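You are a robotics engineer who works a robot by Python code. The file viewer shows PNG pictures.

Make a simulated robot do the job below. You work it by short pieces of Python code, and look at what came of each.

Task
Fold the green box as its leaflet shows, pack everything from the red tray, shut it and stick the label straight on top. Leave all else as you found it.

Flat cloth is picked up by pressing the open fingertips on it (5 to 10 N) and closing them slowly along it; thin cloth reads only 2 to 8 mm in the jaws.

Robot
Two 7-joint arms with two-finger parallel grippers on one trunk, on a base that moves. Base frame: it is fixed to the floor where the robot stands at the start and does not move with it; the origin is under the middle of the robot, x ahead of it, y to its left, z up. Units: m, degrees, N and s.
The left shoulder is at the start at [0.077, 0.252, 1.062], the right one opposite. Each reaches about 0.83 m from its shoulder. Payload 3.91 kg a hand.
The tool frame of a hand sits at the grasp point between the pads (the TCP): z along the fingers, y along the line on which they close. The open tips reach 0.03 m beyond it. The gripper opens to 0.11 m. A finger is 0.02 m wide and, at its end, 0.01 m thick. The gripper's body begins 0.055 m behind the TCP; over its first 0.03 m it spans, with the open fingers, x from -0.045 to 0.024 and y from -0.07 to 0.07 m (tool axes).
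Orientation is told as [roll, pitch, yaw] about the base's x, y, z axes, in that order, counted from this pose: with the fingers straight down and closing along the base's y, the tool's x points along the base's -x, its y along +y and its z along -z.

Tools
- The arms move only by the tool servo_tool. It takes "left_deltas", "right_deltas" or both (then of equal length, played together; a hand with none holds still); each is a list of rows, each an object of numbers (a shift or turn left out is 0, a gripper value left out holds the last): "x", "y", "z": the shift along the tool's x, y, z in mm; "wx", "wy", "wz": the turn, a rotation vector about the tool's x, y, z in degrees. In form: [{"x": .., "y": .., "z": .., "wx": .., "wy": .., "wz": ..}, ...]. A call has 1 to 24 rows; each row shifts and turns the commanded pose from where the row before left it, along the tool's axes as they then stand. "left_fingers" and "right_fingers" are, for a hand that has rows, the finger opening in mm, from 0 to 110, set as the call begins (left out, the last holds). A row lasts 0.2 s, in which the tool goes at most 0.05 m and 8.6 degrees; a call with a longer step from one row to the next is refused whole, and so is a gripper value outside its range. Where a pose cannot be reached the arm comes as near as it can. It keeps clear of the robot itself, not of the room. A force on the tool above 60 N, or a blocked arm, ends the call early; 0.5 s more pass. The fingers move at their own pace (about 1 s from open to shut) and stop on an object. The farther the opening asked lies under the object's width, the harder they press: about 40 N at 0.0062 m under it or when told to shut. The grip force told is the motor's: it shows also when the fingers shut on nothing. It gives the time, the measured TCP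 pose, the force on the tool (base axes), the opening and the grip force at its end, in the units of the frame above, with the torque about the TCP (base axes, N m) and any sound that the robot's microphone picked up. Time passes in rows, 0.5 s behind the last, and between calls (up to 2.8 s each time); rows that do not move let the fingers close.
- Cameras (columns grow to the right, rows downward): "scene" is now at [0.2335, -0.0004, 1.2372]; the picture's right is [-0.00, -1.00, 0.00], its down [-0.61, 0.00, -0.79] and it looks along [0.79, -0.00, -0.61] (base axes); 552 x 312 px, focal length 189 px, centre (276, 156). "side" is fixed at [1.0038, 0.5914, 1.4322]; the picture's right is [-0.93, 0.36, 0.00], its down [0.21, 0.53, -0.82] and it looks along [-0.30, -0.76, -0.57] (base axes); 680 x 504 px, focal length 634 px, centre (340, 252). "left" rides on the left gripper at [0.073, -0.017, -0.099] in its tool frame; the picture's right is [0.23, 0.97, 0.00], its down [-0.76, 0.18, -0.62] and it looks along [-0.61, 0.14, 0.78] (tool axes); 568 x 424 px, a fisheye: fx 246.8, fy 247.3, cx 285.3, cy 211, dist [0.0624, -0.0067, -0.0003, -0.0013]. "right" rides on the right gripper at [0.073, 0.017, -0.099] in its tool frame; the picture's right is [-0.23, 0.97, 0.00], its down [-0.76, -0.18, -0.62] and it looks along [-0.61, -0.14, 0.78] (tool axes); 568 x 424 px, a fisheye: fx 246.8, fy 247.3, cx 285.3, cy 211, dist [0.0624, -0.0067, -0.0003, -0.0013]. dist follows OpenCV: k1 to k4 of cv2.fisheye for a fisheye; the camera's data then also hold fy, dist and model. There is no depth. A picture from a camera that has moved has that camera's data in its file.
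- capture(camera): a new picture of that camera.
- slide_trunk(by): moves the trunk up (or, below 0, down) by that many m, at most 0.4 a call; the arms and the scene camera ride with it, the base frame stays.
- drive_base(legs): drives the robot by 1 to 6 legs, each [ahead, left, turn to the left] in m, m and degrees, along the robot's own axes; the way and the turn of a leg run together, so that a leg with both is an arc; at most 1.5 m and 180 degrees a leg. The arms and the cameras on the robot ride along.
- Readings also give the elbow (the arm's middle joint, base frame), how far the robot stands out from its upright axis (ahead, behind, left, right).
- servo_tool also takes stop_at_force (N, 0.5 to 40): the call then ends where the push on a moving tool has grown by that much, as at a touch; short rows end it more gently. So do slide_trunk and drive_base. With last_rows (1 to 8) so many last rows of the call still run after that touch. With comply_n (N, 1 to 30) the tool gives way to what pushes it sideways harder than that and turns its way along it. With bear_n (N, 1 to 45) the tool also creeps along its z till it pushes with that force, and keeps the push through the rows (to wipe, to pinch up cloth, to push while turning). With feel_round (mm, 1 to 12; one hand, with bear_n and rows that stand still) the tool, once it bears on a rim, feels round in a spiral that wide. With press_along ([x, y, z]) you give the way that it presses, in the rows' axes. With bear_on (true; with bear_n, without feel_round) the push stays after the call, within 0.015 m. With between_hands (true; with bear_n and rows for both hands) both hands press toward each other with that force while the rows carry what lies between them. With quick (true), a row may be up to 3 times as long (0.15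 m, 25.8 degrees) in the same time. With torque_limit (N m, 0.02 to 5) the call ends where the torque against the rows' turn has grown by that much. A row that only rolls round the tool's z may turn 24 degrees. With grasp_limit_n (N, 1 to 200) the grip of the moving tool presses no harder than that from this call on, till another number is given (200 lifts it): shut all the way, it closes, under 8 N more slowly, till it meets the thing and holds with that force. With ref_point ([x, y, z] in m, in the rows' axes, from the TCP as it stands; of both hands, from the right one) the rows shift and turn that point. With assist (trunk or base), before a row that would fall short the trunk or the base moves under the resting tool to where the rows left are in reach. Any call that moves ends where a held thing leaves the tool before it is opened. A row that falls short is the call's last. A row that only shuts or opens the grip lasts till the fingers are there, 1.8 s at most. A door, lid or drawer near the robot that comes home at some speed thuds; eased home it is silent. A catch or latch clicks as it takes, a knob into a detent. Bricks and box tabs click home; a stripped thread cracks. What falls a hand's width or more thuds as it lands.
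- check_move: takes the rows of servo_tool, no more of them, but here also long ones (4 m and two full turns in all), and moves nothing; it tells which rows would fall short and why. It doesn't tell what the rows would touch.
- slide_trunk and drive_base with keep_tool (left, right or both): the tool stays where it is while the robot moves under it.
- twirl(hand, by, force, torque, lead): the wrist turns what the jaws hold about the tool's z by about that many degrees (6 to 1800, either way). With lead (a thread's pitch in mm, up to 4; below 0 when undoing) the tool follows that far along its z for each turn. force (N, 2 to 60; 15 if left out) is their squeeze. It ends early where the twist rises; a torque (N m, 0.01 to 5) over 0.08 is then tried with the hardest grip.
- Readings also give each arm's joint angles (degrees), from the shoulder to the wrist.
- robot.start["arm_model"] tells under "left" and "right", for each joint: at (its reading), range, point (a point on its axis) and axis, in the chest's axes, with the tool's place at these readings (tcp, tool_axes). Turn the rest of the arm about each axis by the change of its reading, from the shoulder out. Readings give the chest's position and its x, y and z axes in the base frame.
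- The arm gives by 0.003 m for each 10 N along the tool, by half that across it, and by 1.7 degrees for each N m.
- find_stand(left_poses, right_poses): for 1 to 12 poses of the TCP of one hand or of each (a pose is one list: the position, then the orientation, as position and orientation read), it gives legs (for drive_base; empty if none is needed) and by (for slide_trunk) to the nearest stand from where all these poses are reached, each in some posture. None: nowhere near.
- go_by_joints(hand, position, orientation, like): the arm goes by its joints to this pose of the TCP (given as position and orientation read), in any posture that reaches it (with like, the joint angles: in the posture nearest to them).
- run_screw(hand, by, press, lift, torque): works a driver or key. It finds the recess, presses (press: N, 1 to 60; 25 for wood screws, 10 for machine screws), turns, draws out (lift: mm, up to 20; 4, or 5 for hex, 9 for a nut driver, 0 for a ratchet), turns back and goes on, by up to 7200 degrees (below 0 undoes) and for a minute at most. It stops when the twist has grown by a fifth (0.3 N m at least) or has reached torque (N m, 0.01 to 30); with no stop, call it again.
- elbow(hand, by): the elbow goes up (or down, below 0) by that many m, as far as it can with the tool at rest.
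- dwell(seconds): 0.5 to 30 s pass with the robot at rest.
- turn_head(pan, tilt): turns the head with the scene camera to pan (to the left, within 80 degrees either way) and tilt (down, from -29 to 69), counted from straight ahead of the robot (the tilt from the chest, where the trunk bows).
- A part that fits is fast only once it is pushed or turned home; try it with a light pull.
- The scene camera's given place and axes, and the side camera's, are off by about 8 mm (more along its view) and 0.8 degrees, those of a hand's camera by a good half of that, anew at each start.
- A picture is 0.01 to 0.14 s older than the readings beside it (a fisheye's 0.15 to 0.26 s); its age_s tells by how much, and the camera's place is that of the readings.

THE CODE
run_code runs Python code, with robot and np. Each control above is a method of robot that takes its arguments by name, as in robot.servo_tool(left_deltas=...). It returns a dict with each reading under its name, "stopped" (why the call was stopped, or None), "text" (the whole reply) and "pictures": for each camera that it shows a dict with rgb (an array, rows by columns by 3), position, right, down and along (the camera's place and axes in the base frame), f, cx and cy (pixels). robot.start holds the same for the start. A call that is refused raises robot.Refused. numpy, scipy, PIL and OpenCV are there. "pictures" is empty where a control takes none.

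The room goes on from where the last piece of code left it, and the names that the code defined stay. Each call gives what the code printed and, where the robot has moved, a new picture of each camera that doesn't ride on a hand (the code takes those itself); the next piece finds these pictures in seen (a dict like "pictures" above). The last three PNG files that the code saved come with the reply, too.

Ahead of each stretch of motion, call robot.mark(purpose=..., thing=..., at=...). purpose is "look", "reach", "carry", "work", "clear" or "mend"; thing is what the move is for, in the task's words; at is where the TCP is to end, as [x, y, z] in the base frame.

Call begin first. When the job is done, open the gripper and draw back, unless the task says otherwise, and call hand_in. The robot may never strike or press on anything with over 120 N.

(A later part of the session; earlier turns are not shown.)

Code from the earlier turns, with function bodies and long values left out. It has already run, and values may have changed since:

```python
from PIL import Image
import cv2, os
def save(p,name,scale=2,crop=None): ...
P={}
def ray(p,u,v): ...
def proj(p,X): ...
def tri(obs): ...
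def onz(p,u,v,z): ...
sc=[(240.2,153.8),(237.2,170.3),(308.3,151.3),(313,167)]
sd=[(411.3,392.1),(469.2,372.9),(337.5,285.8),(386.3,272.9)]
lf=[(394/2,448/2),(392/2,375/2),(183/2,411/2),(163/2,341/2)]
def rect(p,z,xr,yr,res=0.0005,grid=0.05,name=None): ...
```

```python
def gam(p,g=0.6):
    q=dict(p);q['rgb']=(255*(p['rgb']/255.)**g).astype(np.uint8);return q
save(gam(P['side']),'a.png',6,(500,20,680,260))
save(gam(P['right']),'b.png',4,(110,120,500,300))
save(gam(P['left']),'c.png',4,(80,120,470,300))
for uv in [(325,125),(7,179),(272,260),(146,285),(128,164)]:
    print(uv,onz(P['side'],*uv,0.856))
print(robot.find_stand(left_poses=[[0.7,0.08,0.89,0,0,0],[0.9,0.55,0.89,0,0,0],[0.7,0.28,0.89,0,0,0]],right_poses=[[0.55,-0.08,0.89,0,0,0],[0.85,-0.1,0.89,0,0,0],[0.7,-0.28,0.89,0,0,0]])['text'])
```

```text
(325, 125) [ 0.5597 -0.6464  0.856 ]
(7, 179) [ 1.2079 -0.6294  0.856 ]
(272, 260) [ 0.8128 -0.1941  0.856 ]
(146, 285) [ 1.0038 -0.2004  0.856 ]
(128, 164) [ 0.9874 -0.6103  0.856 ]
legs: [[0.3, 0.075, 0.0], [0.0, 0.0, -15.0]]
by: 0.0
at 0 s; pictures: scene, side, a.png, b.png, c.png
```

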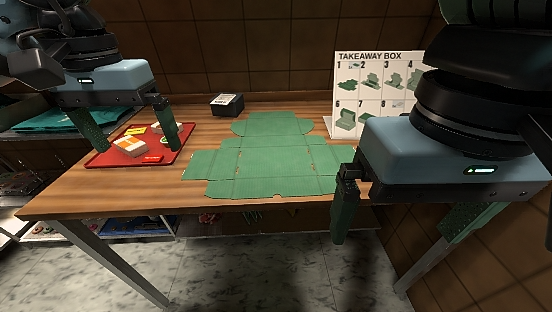

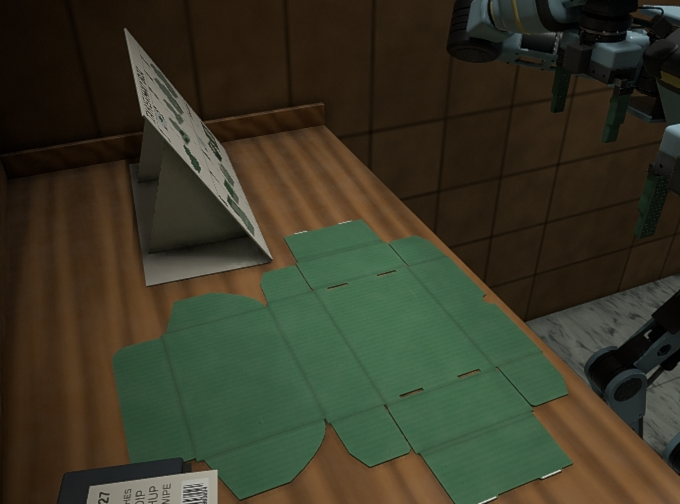

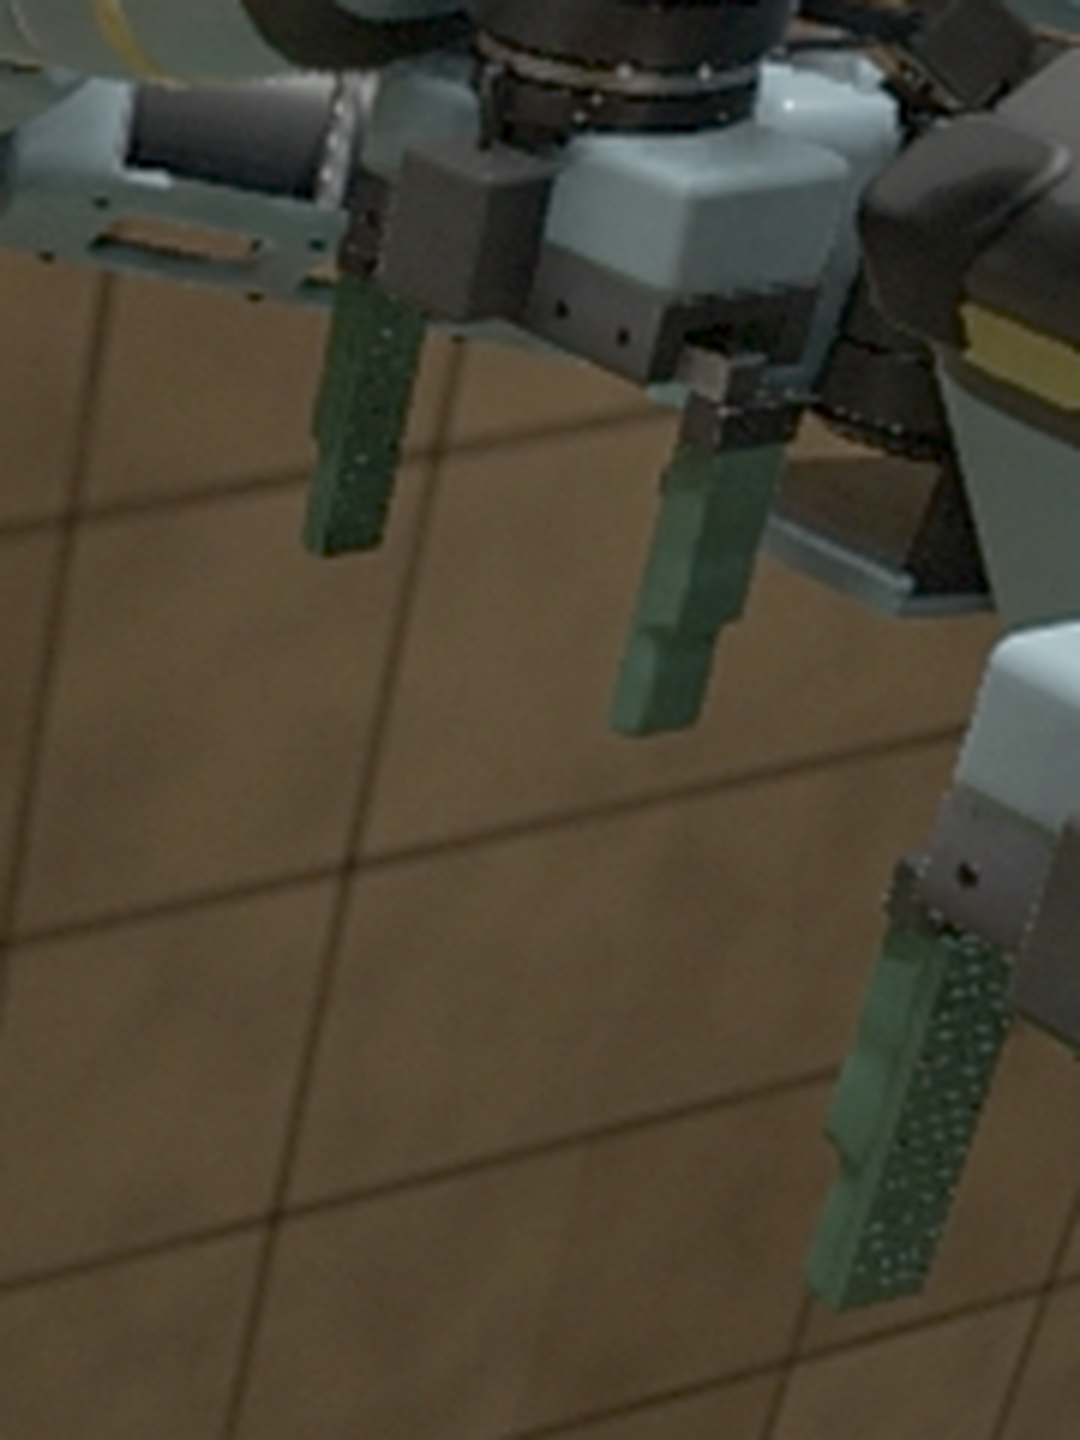

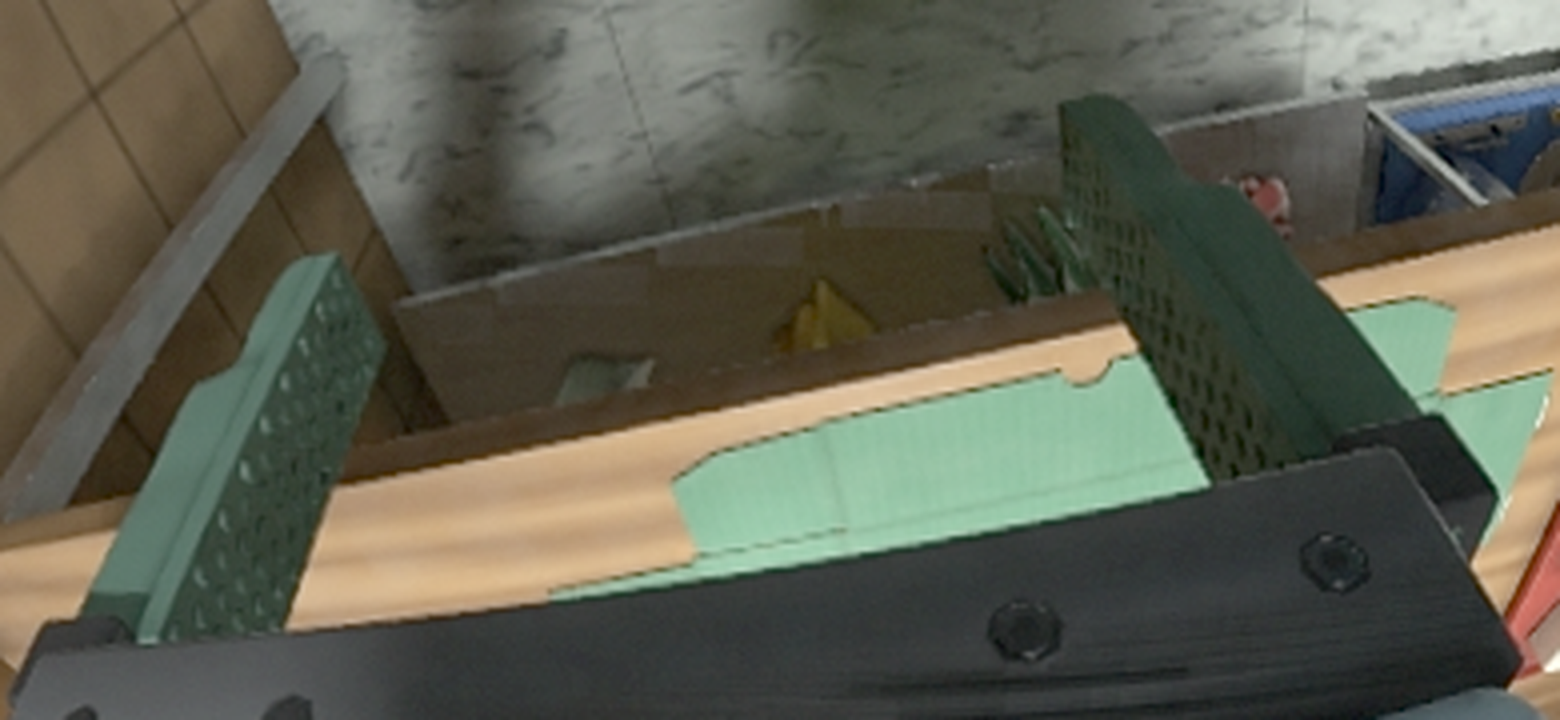

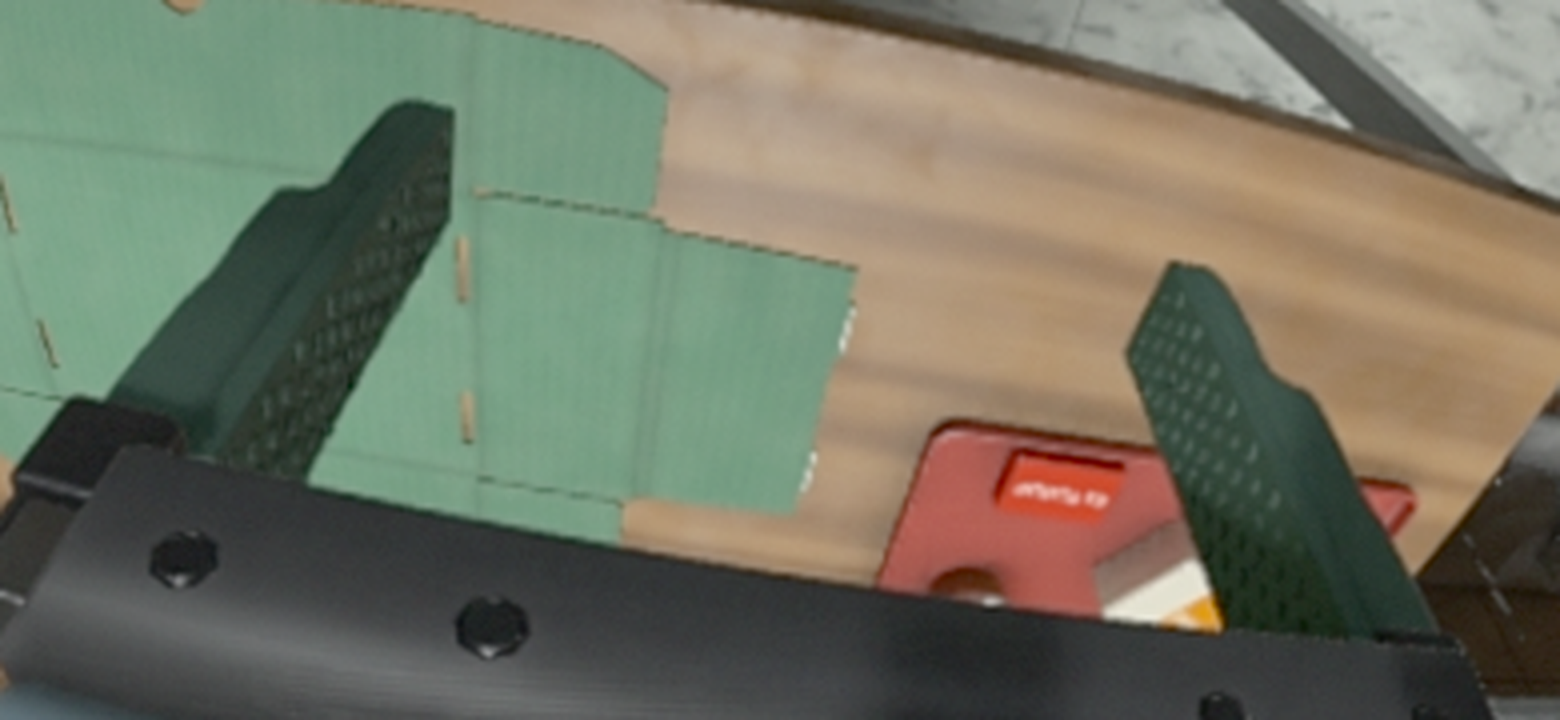

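```python
from scipy.spatial.transform import Rotation as Rot, Slerp
R0=np.diag([-1.,1,-1])
def Rof(rpy): return Rot.from_euler('xyz',rpy,degrees=True).as_matrix()@R0
def rpyof(R): return Rot.from_matrix(R@R0).as_euler('xyz',degrees=True)
def Rax(ax,deg):
    ax=np.array(ax,float); return Rot.from_rotvec(ax/np.linalg.norm(ax)*np.radians(deg)).as_matrix()
last=dict(robot.start)
def upd(r):
    for k,v in r.items():
        if k!='pictures': last[k]=v
    return r
def meas(h): return np.array(last[h+'_position'],float),Rof(last[h+'_orientation'])
def show(r,hands=('left','right')):
    print('t',r.get('time'),'stopped:',r.get('stopped'))
    for h in hands:
        if h+'_position' in r: print(' ',h,r[h+'_position'],r[h+'_orientation'],'F',r[h+'_contact_force'],'T',r[h+'_ft_torque'],'open',r[h+'_opening'],r[h+'_finger_force'],'q',r[h+'_joint angles'],'elb',r[h+'_elbow'])
    known=('time','left_','right_','trunk travel','robot x','stands out','chest','head pan')
    for l in r['text'].split('\n'):
        if not l.startswith(known): print('  >>',l)
LOG=[]
def cap(c):
    r=robot.capture(camera=c); p=r['pictures'][c]; p['cam']=c
    p['hands']={h:(meas(h)[0],meas(h)[1],last[h+'_opening']) for h in('left','right')}
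    LOG.append(p); return p
for c in P: 
    P[c]['cam']=c; P[c]['hands']={h:(meas(h)[0],meas(h)[1],last[h+'_opening']) for h in('left','right')}; LOG.append(P[c])
robot.mark(purpose='reach',thing='green box',at=[0.49,0.22,1.22])
r=upd(robot.slide_trunk(by=0.14)); print(r['text'])
```

```text
time: 2.3
left_position: [0.4944, 0.2225, 1.2179]
left_orientation: [-0.1, 0.2, 0.1]
left_contact_force: [0.3, -0.9, 0.3]
left_ft_torque: [0.02, 0.01, 0.0]
left_opening: 0.1098
left_finger_force: 0.1
left_joint angles: [119.8, 37.8, -71.7, 89.6, -80.1, 115.1, -124.4]
left_elbow: [0.3132, 0.4355, 1.2726]
right_position: [0.3428, -0.1289, 1.2042]
right_orientation: [-0.1, 0.1, 0.1]
right_contact_force: [-0.2, 0.1, -0.3]
right_ft_torque: [0.03, 0.02, 0.01]
right_opening: 0.1099
right_finger_force: 0.1
right_joint angles: [114.2, 31.5, -60.5, 119.4, -67.9, 115.2, -85.8]
right_elbow: [0.3339, -0.4028, 1.2528]
trunk travel left (down, up): [-0.465, 0.049]
robot x, y, heading: [-0.0012, 0.0014, -0.2]
stands out: [0.546, 0.28, 0.51, 0.477]
chest position: [0.0223, 0.0004, 1.214]
chest axes: [[0.9493, 0.0, -0.3142], [0.0, 1.0, -0.0001], [0.3142, 0.0001, 0.9493]]
head pan, tilt: [-0.2, 37.7]
at 2 s; pictures: scene, side
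```

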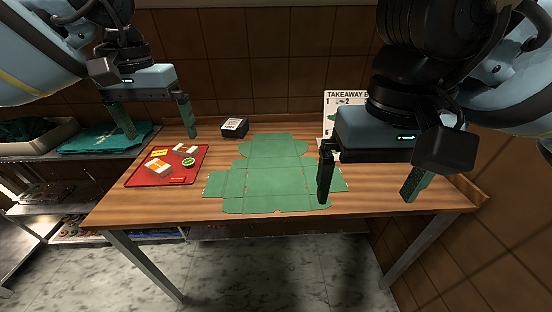

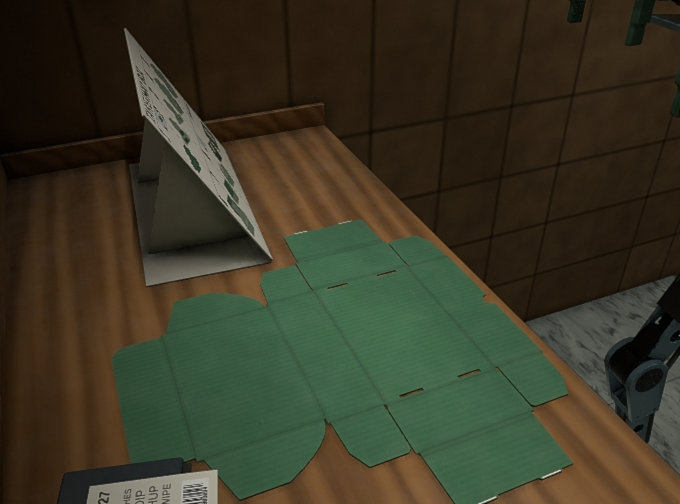

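```python
s=cap('side'); save(gam(s),'a.png',5,(560,220,680,470))
for c in('left','right','scene'): P[c+'2']=cap(c)
def ony(p,u,v,y):
    o,d=ray(p,u,v);return o+d*(y-o[1])/d[1]
for uv in [(647,381),(608,365),(640,335),(660,305),(679,278),(680,330)]:
    print(uv,[ony(s,*uv,y)[[0,2]] for y in (0.08,0,-0.08)])
save(P['left2'],'b.png',2);save(P['right2'],'c.png',2)
```

```text
(647, 381) [array([0.2525, 0.6439]), array([0.135 , 0.5205]), array([0.0175, 0.3972])]
(608, 365) [array([0.3562, 0.7189]), array([0.2549, 0.6074]), array([0.1536, 0.4958])]
(640, 335) [array([0.3093, 0.7665]), array([0.2007, 0.6623]), array([0.0921, 0.5582])]
(660, 305) [array([0.29  , 0.8206]), array([0.1783, 0.725 ]), array([0.0666, 0.6293])]
(679, 278) [array([0.2712, 0.8664]), array([0.1566, 0.7779]), array([0.0421, 0.6894])]
(680, 330) [array([0.2225, 0.7485]), array([0.1002, 0.6415]), array([-0.022 ,  0.5346])]
at 2 s; pictures: a.png, b.png, c.png
```

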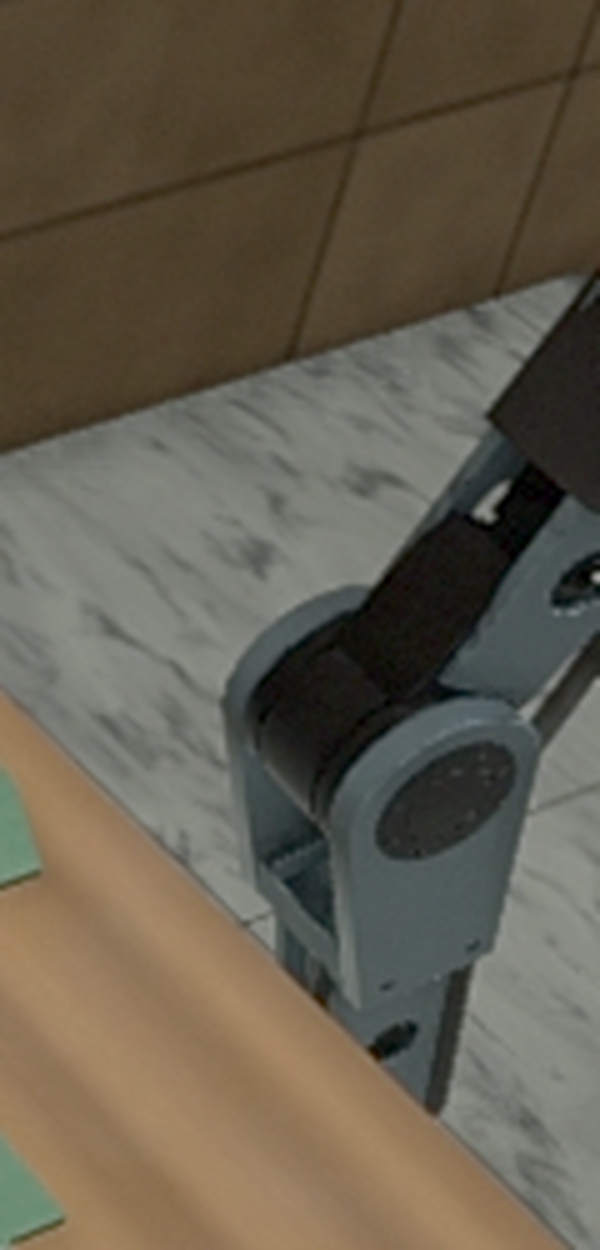

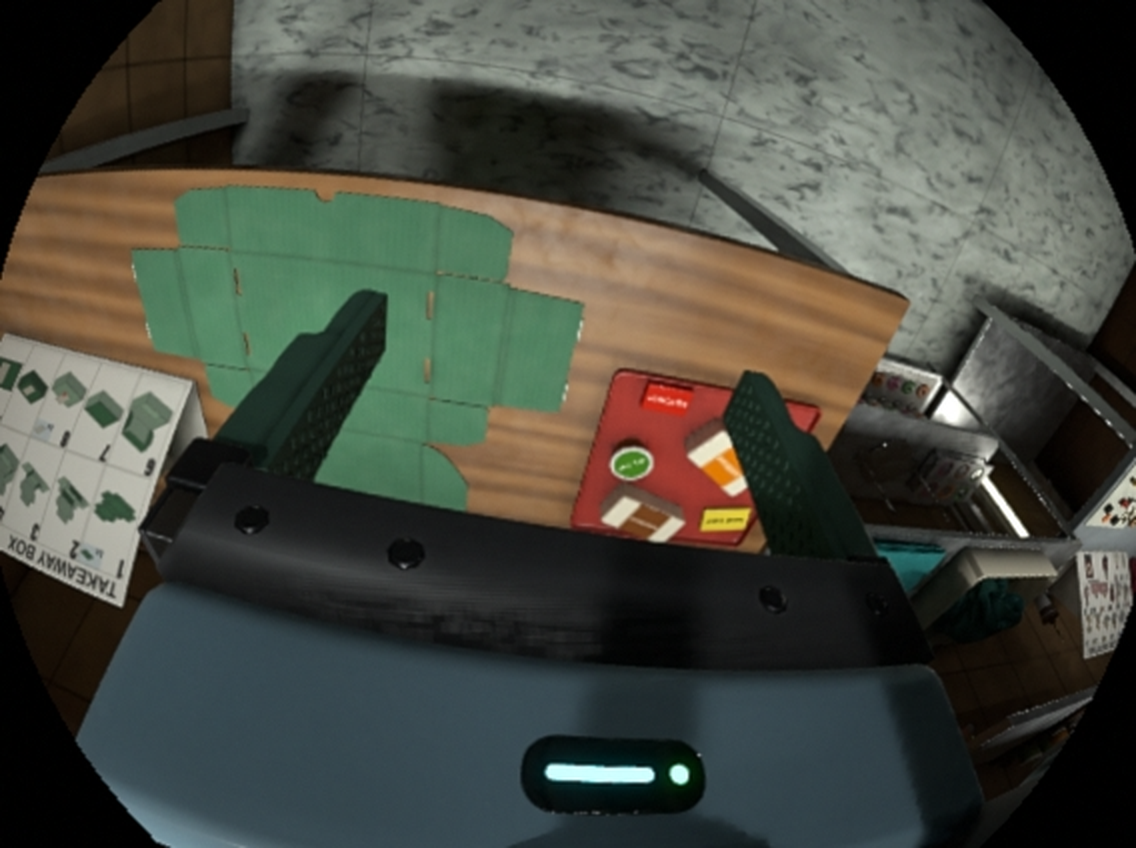

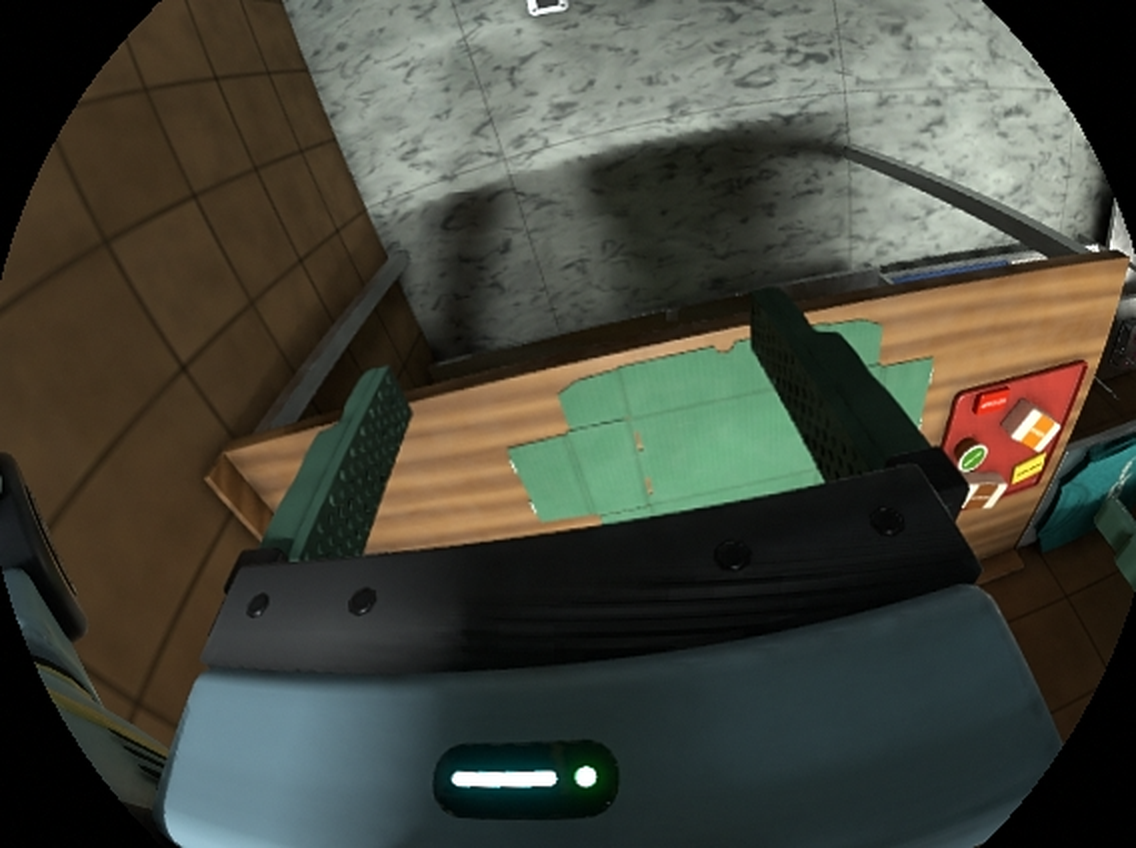

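```python
robot.mark(purpose='reach',thing='green box',at=[0.82,0.22,1.22])
r=upd(robot.drive_base(legs=[[0.33,0.0,0.0]])); print(r['text'])
robot.mark(purpose='look',thing='leaflet and green box',at=list(last['left_position']))
r=upd(robot.turn_head(pan=0,tilt=58)); show(r)
for c in('left','right','scene','side'): P[c+'3']=cap(c)
save(P['scene3'],'a.png',3);save(P['left3'],'b.png',2);save(P['right3'],'c.png',2)
print(P['scene3']['position'],P['scene3']['along'])
```

```text
time: 4.9
left_position: [0.8247, 0.2221, 1.2194]
left_orientation: [0.0, 0.1, 0.1]
left_contact_force: [0.1, -0.2, -0.4]
left_ft_torque: [-0.01, 0.0, -0.01]
left_opening: 0.1098
left_finger_force: 0.1
left_joint angles: [119.9, 37.8, -71.7, 89.7, -80.0, 115.1, -124.3]
left_elbow: [0.6423, 0.4346, 1.2715]
right_position: [0.6719, -0.1296, 1.2053]
right_orientation: [-0.1, 0.0, 0.1]
right_contact_force: [0.0, 0.0, -1.2]
right_ft_torque: [0.02, -0.05, -0.01]
right_opening: 0.1099
right_finger_force: 0.1
right_joint angles: [114.3, 31.5, -60.4, 119.4, -67.8, 115.3, -85.7]
right_elbow: [0.6631, -0.4048, 1.2541]
trunk travel left (down, up): [-0.464, 0.05]
robot x, y, heading: [0.3316, -0.0007, 0.3]
stands out: [0.546, 0.28, 0.51, 0.477]
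chest position: [0.351, 0.0015, 1.2143]
chest axes: [[0.9493, 0.0, -0.3142], [0.0, 1.0, 0.0], [0.3142, 0.0, 0.9493]]
head pan, tilt: [-0.2, 37.7]
t 6.1 stopped: None
  left [0.8233, 0.2216, 1.2199] [0.0, 0.1, 0.1] F [0.6, 0.3, 0.3] T [0.01, 0.01, -0.01] open 0.1098 0.0 q [119.9, 37.8, -71.7, 89.7, -80.0, 115.1, -124.3] elb [0.6423, 0.4346, 1.2715]
  right [0.6714, -0.1296, 1.2058] [-0.1, -0.1, 0.1] F [0.4, -0.1, -0.5] T [-0.01, -0.01, 0.0] open 0.1099 0.1 q [114.3, 31.5, -60.4, 119.4, -67.8, 115.3, -85.7] elb [0.6647, -0.4014, 1.2569]
[0.4767 0.     1.3647] [ 0.531   0.0002 -0.8474]
at 6 s; pictures: scene, side, a.png, b.png, c.png
```

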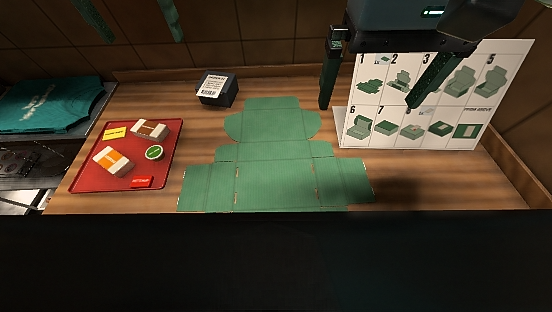

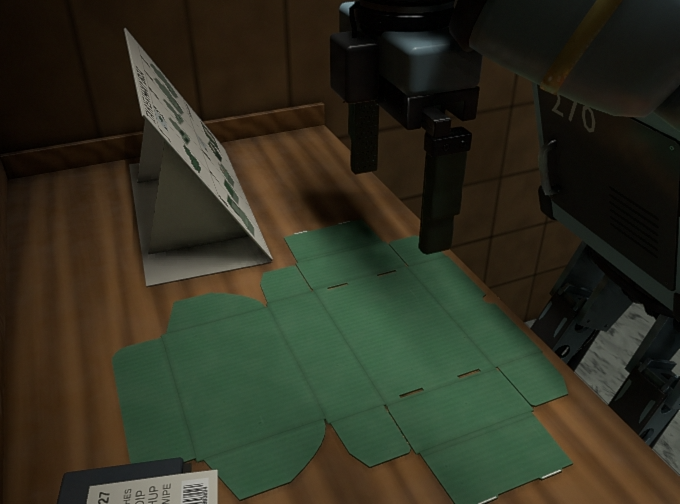

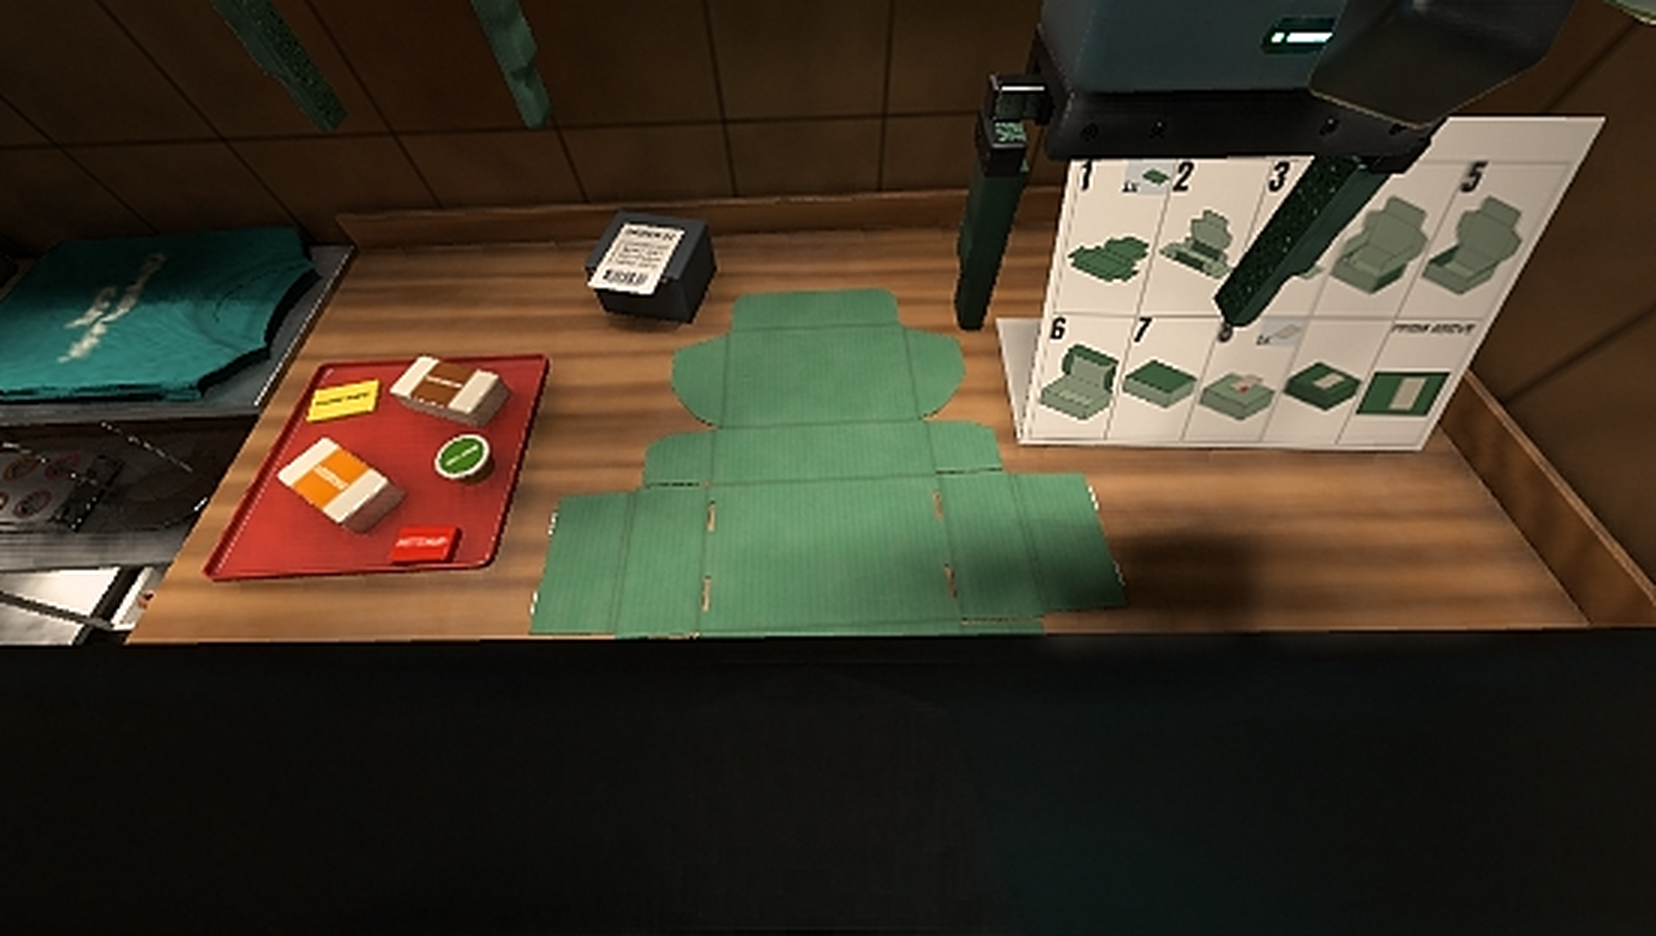

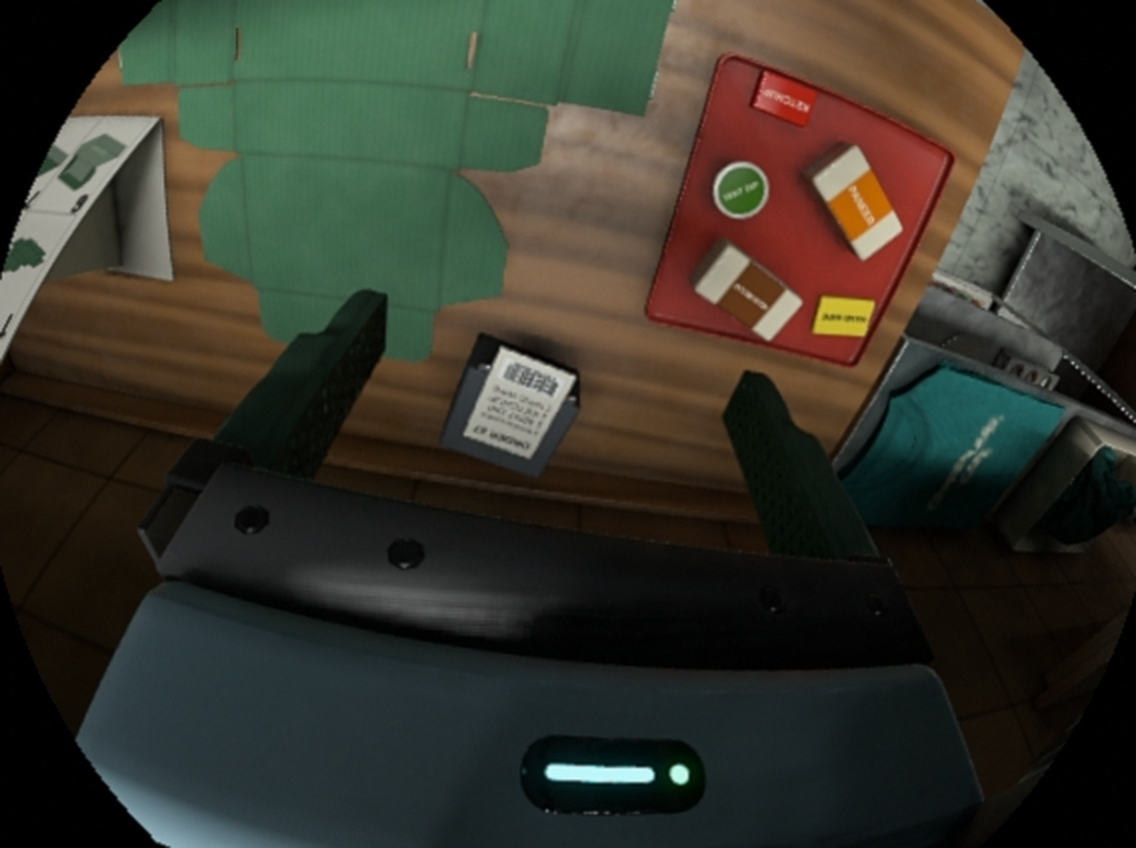

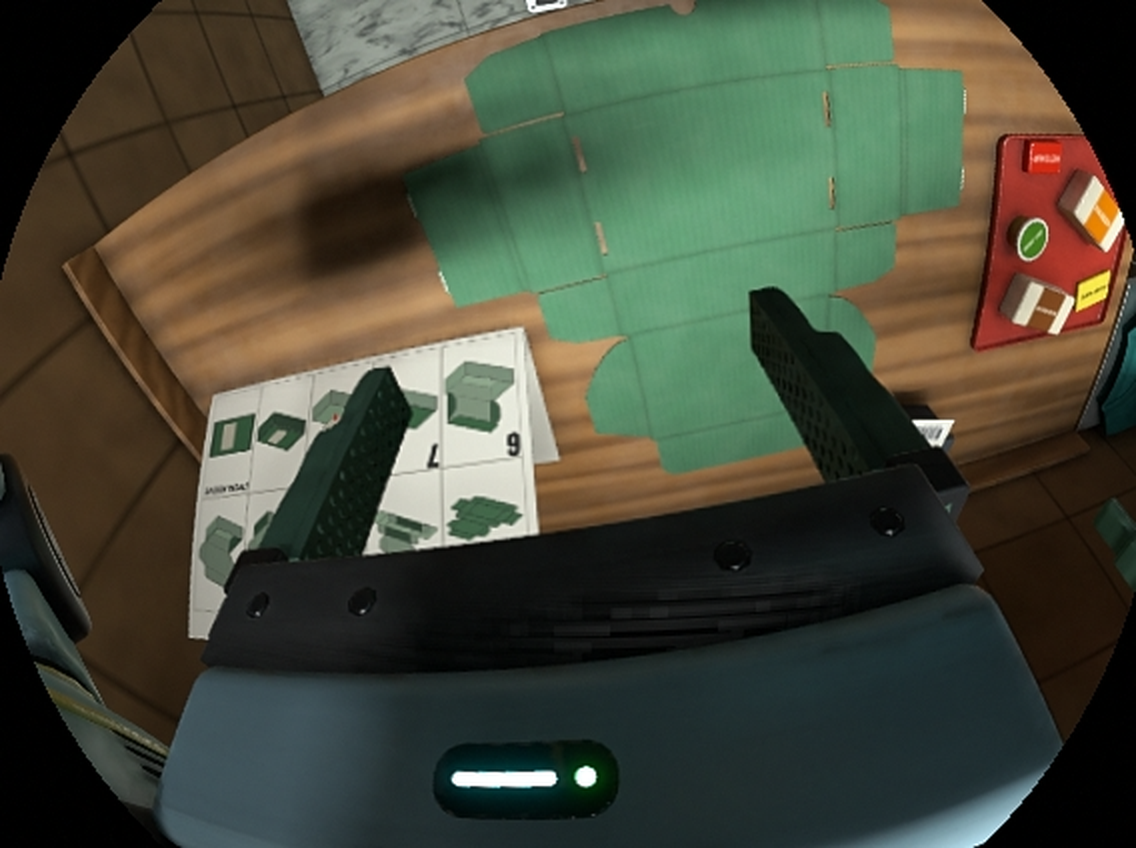

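```python
save(P['scene3'],'a.png',9,(335,35,540,155))
im=Image.fromarray(P['right3']['rgb']).crop((85,155,285,325)).rotate(180).resize((1400,1190),Image.LANCZOS); im.save('b.png')
im=Image.fromarray(P['left3']['rgb']).crop((210,15,490,250)).rotate(180).resize((1400,1175),Image.LANCZOS); im.save('c.png')
```

```text
at 6 s; pictures: a.png, b.png, c.png
```

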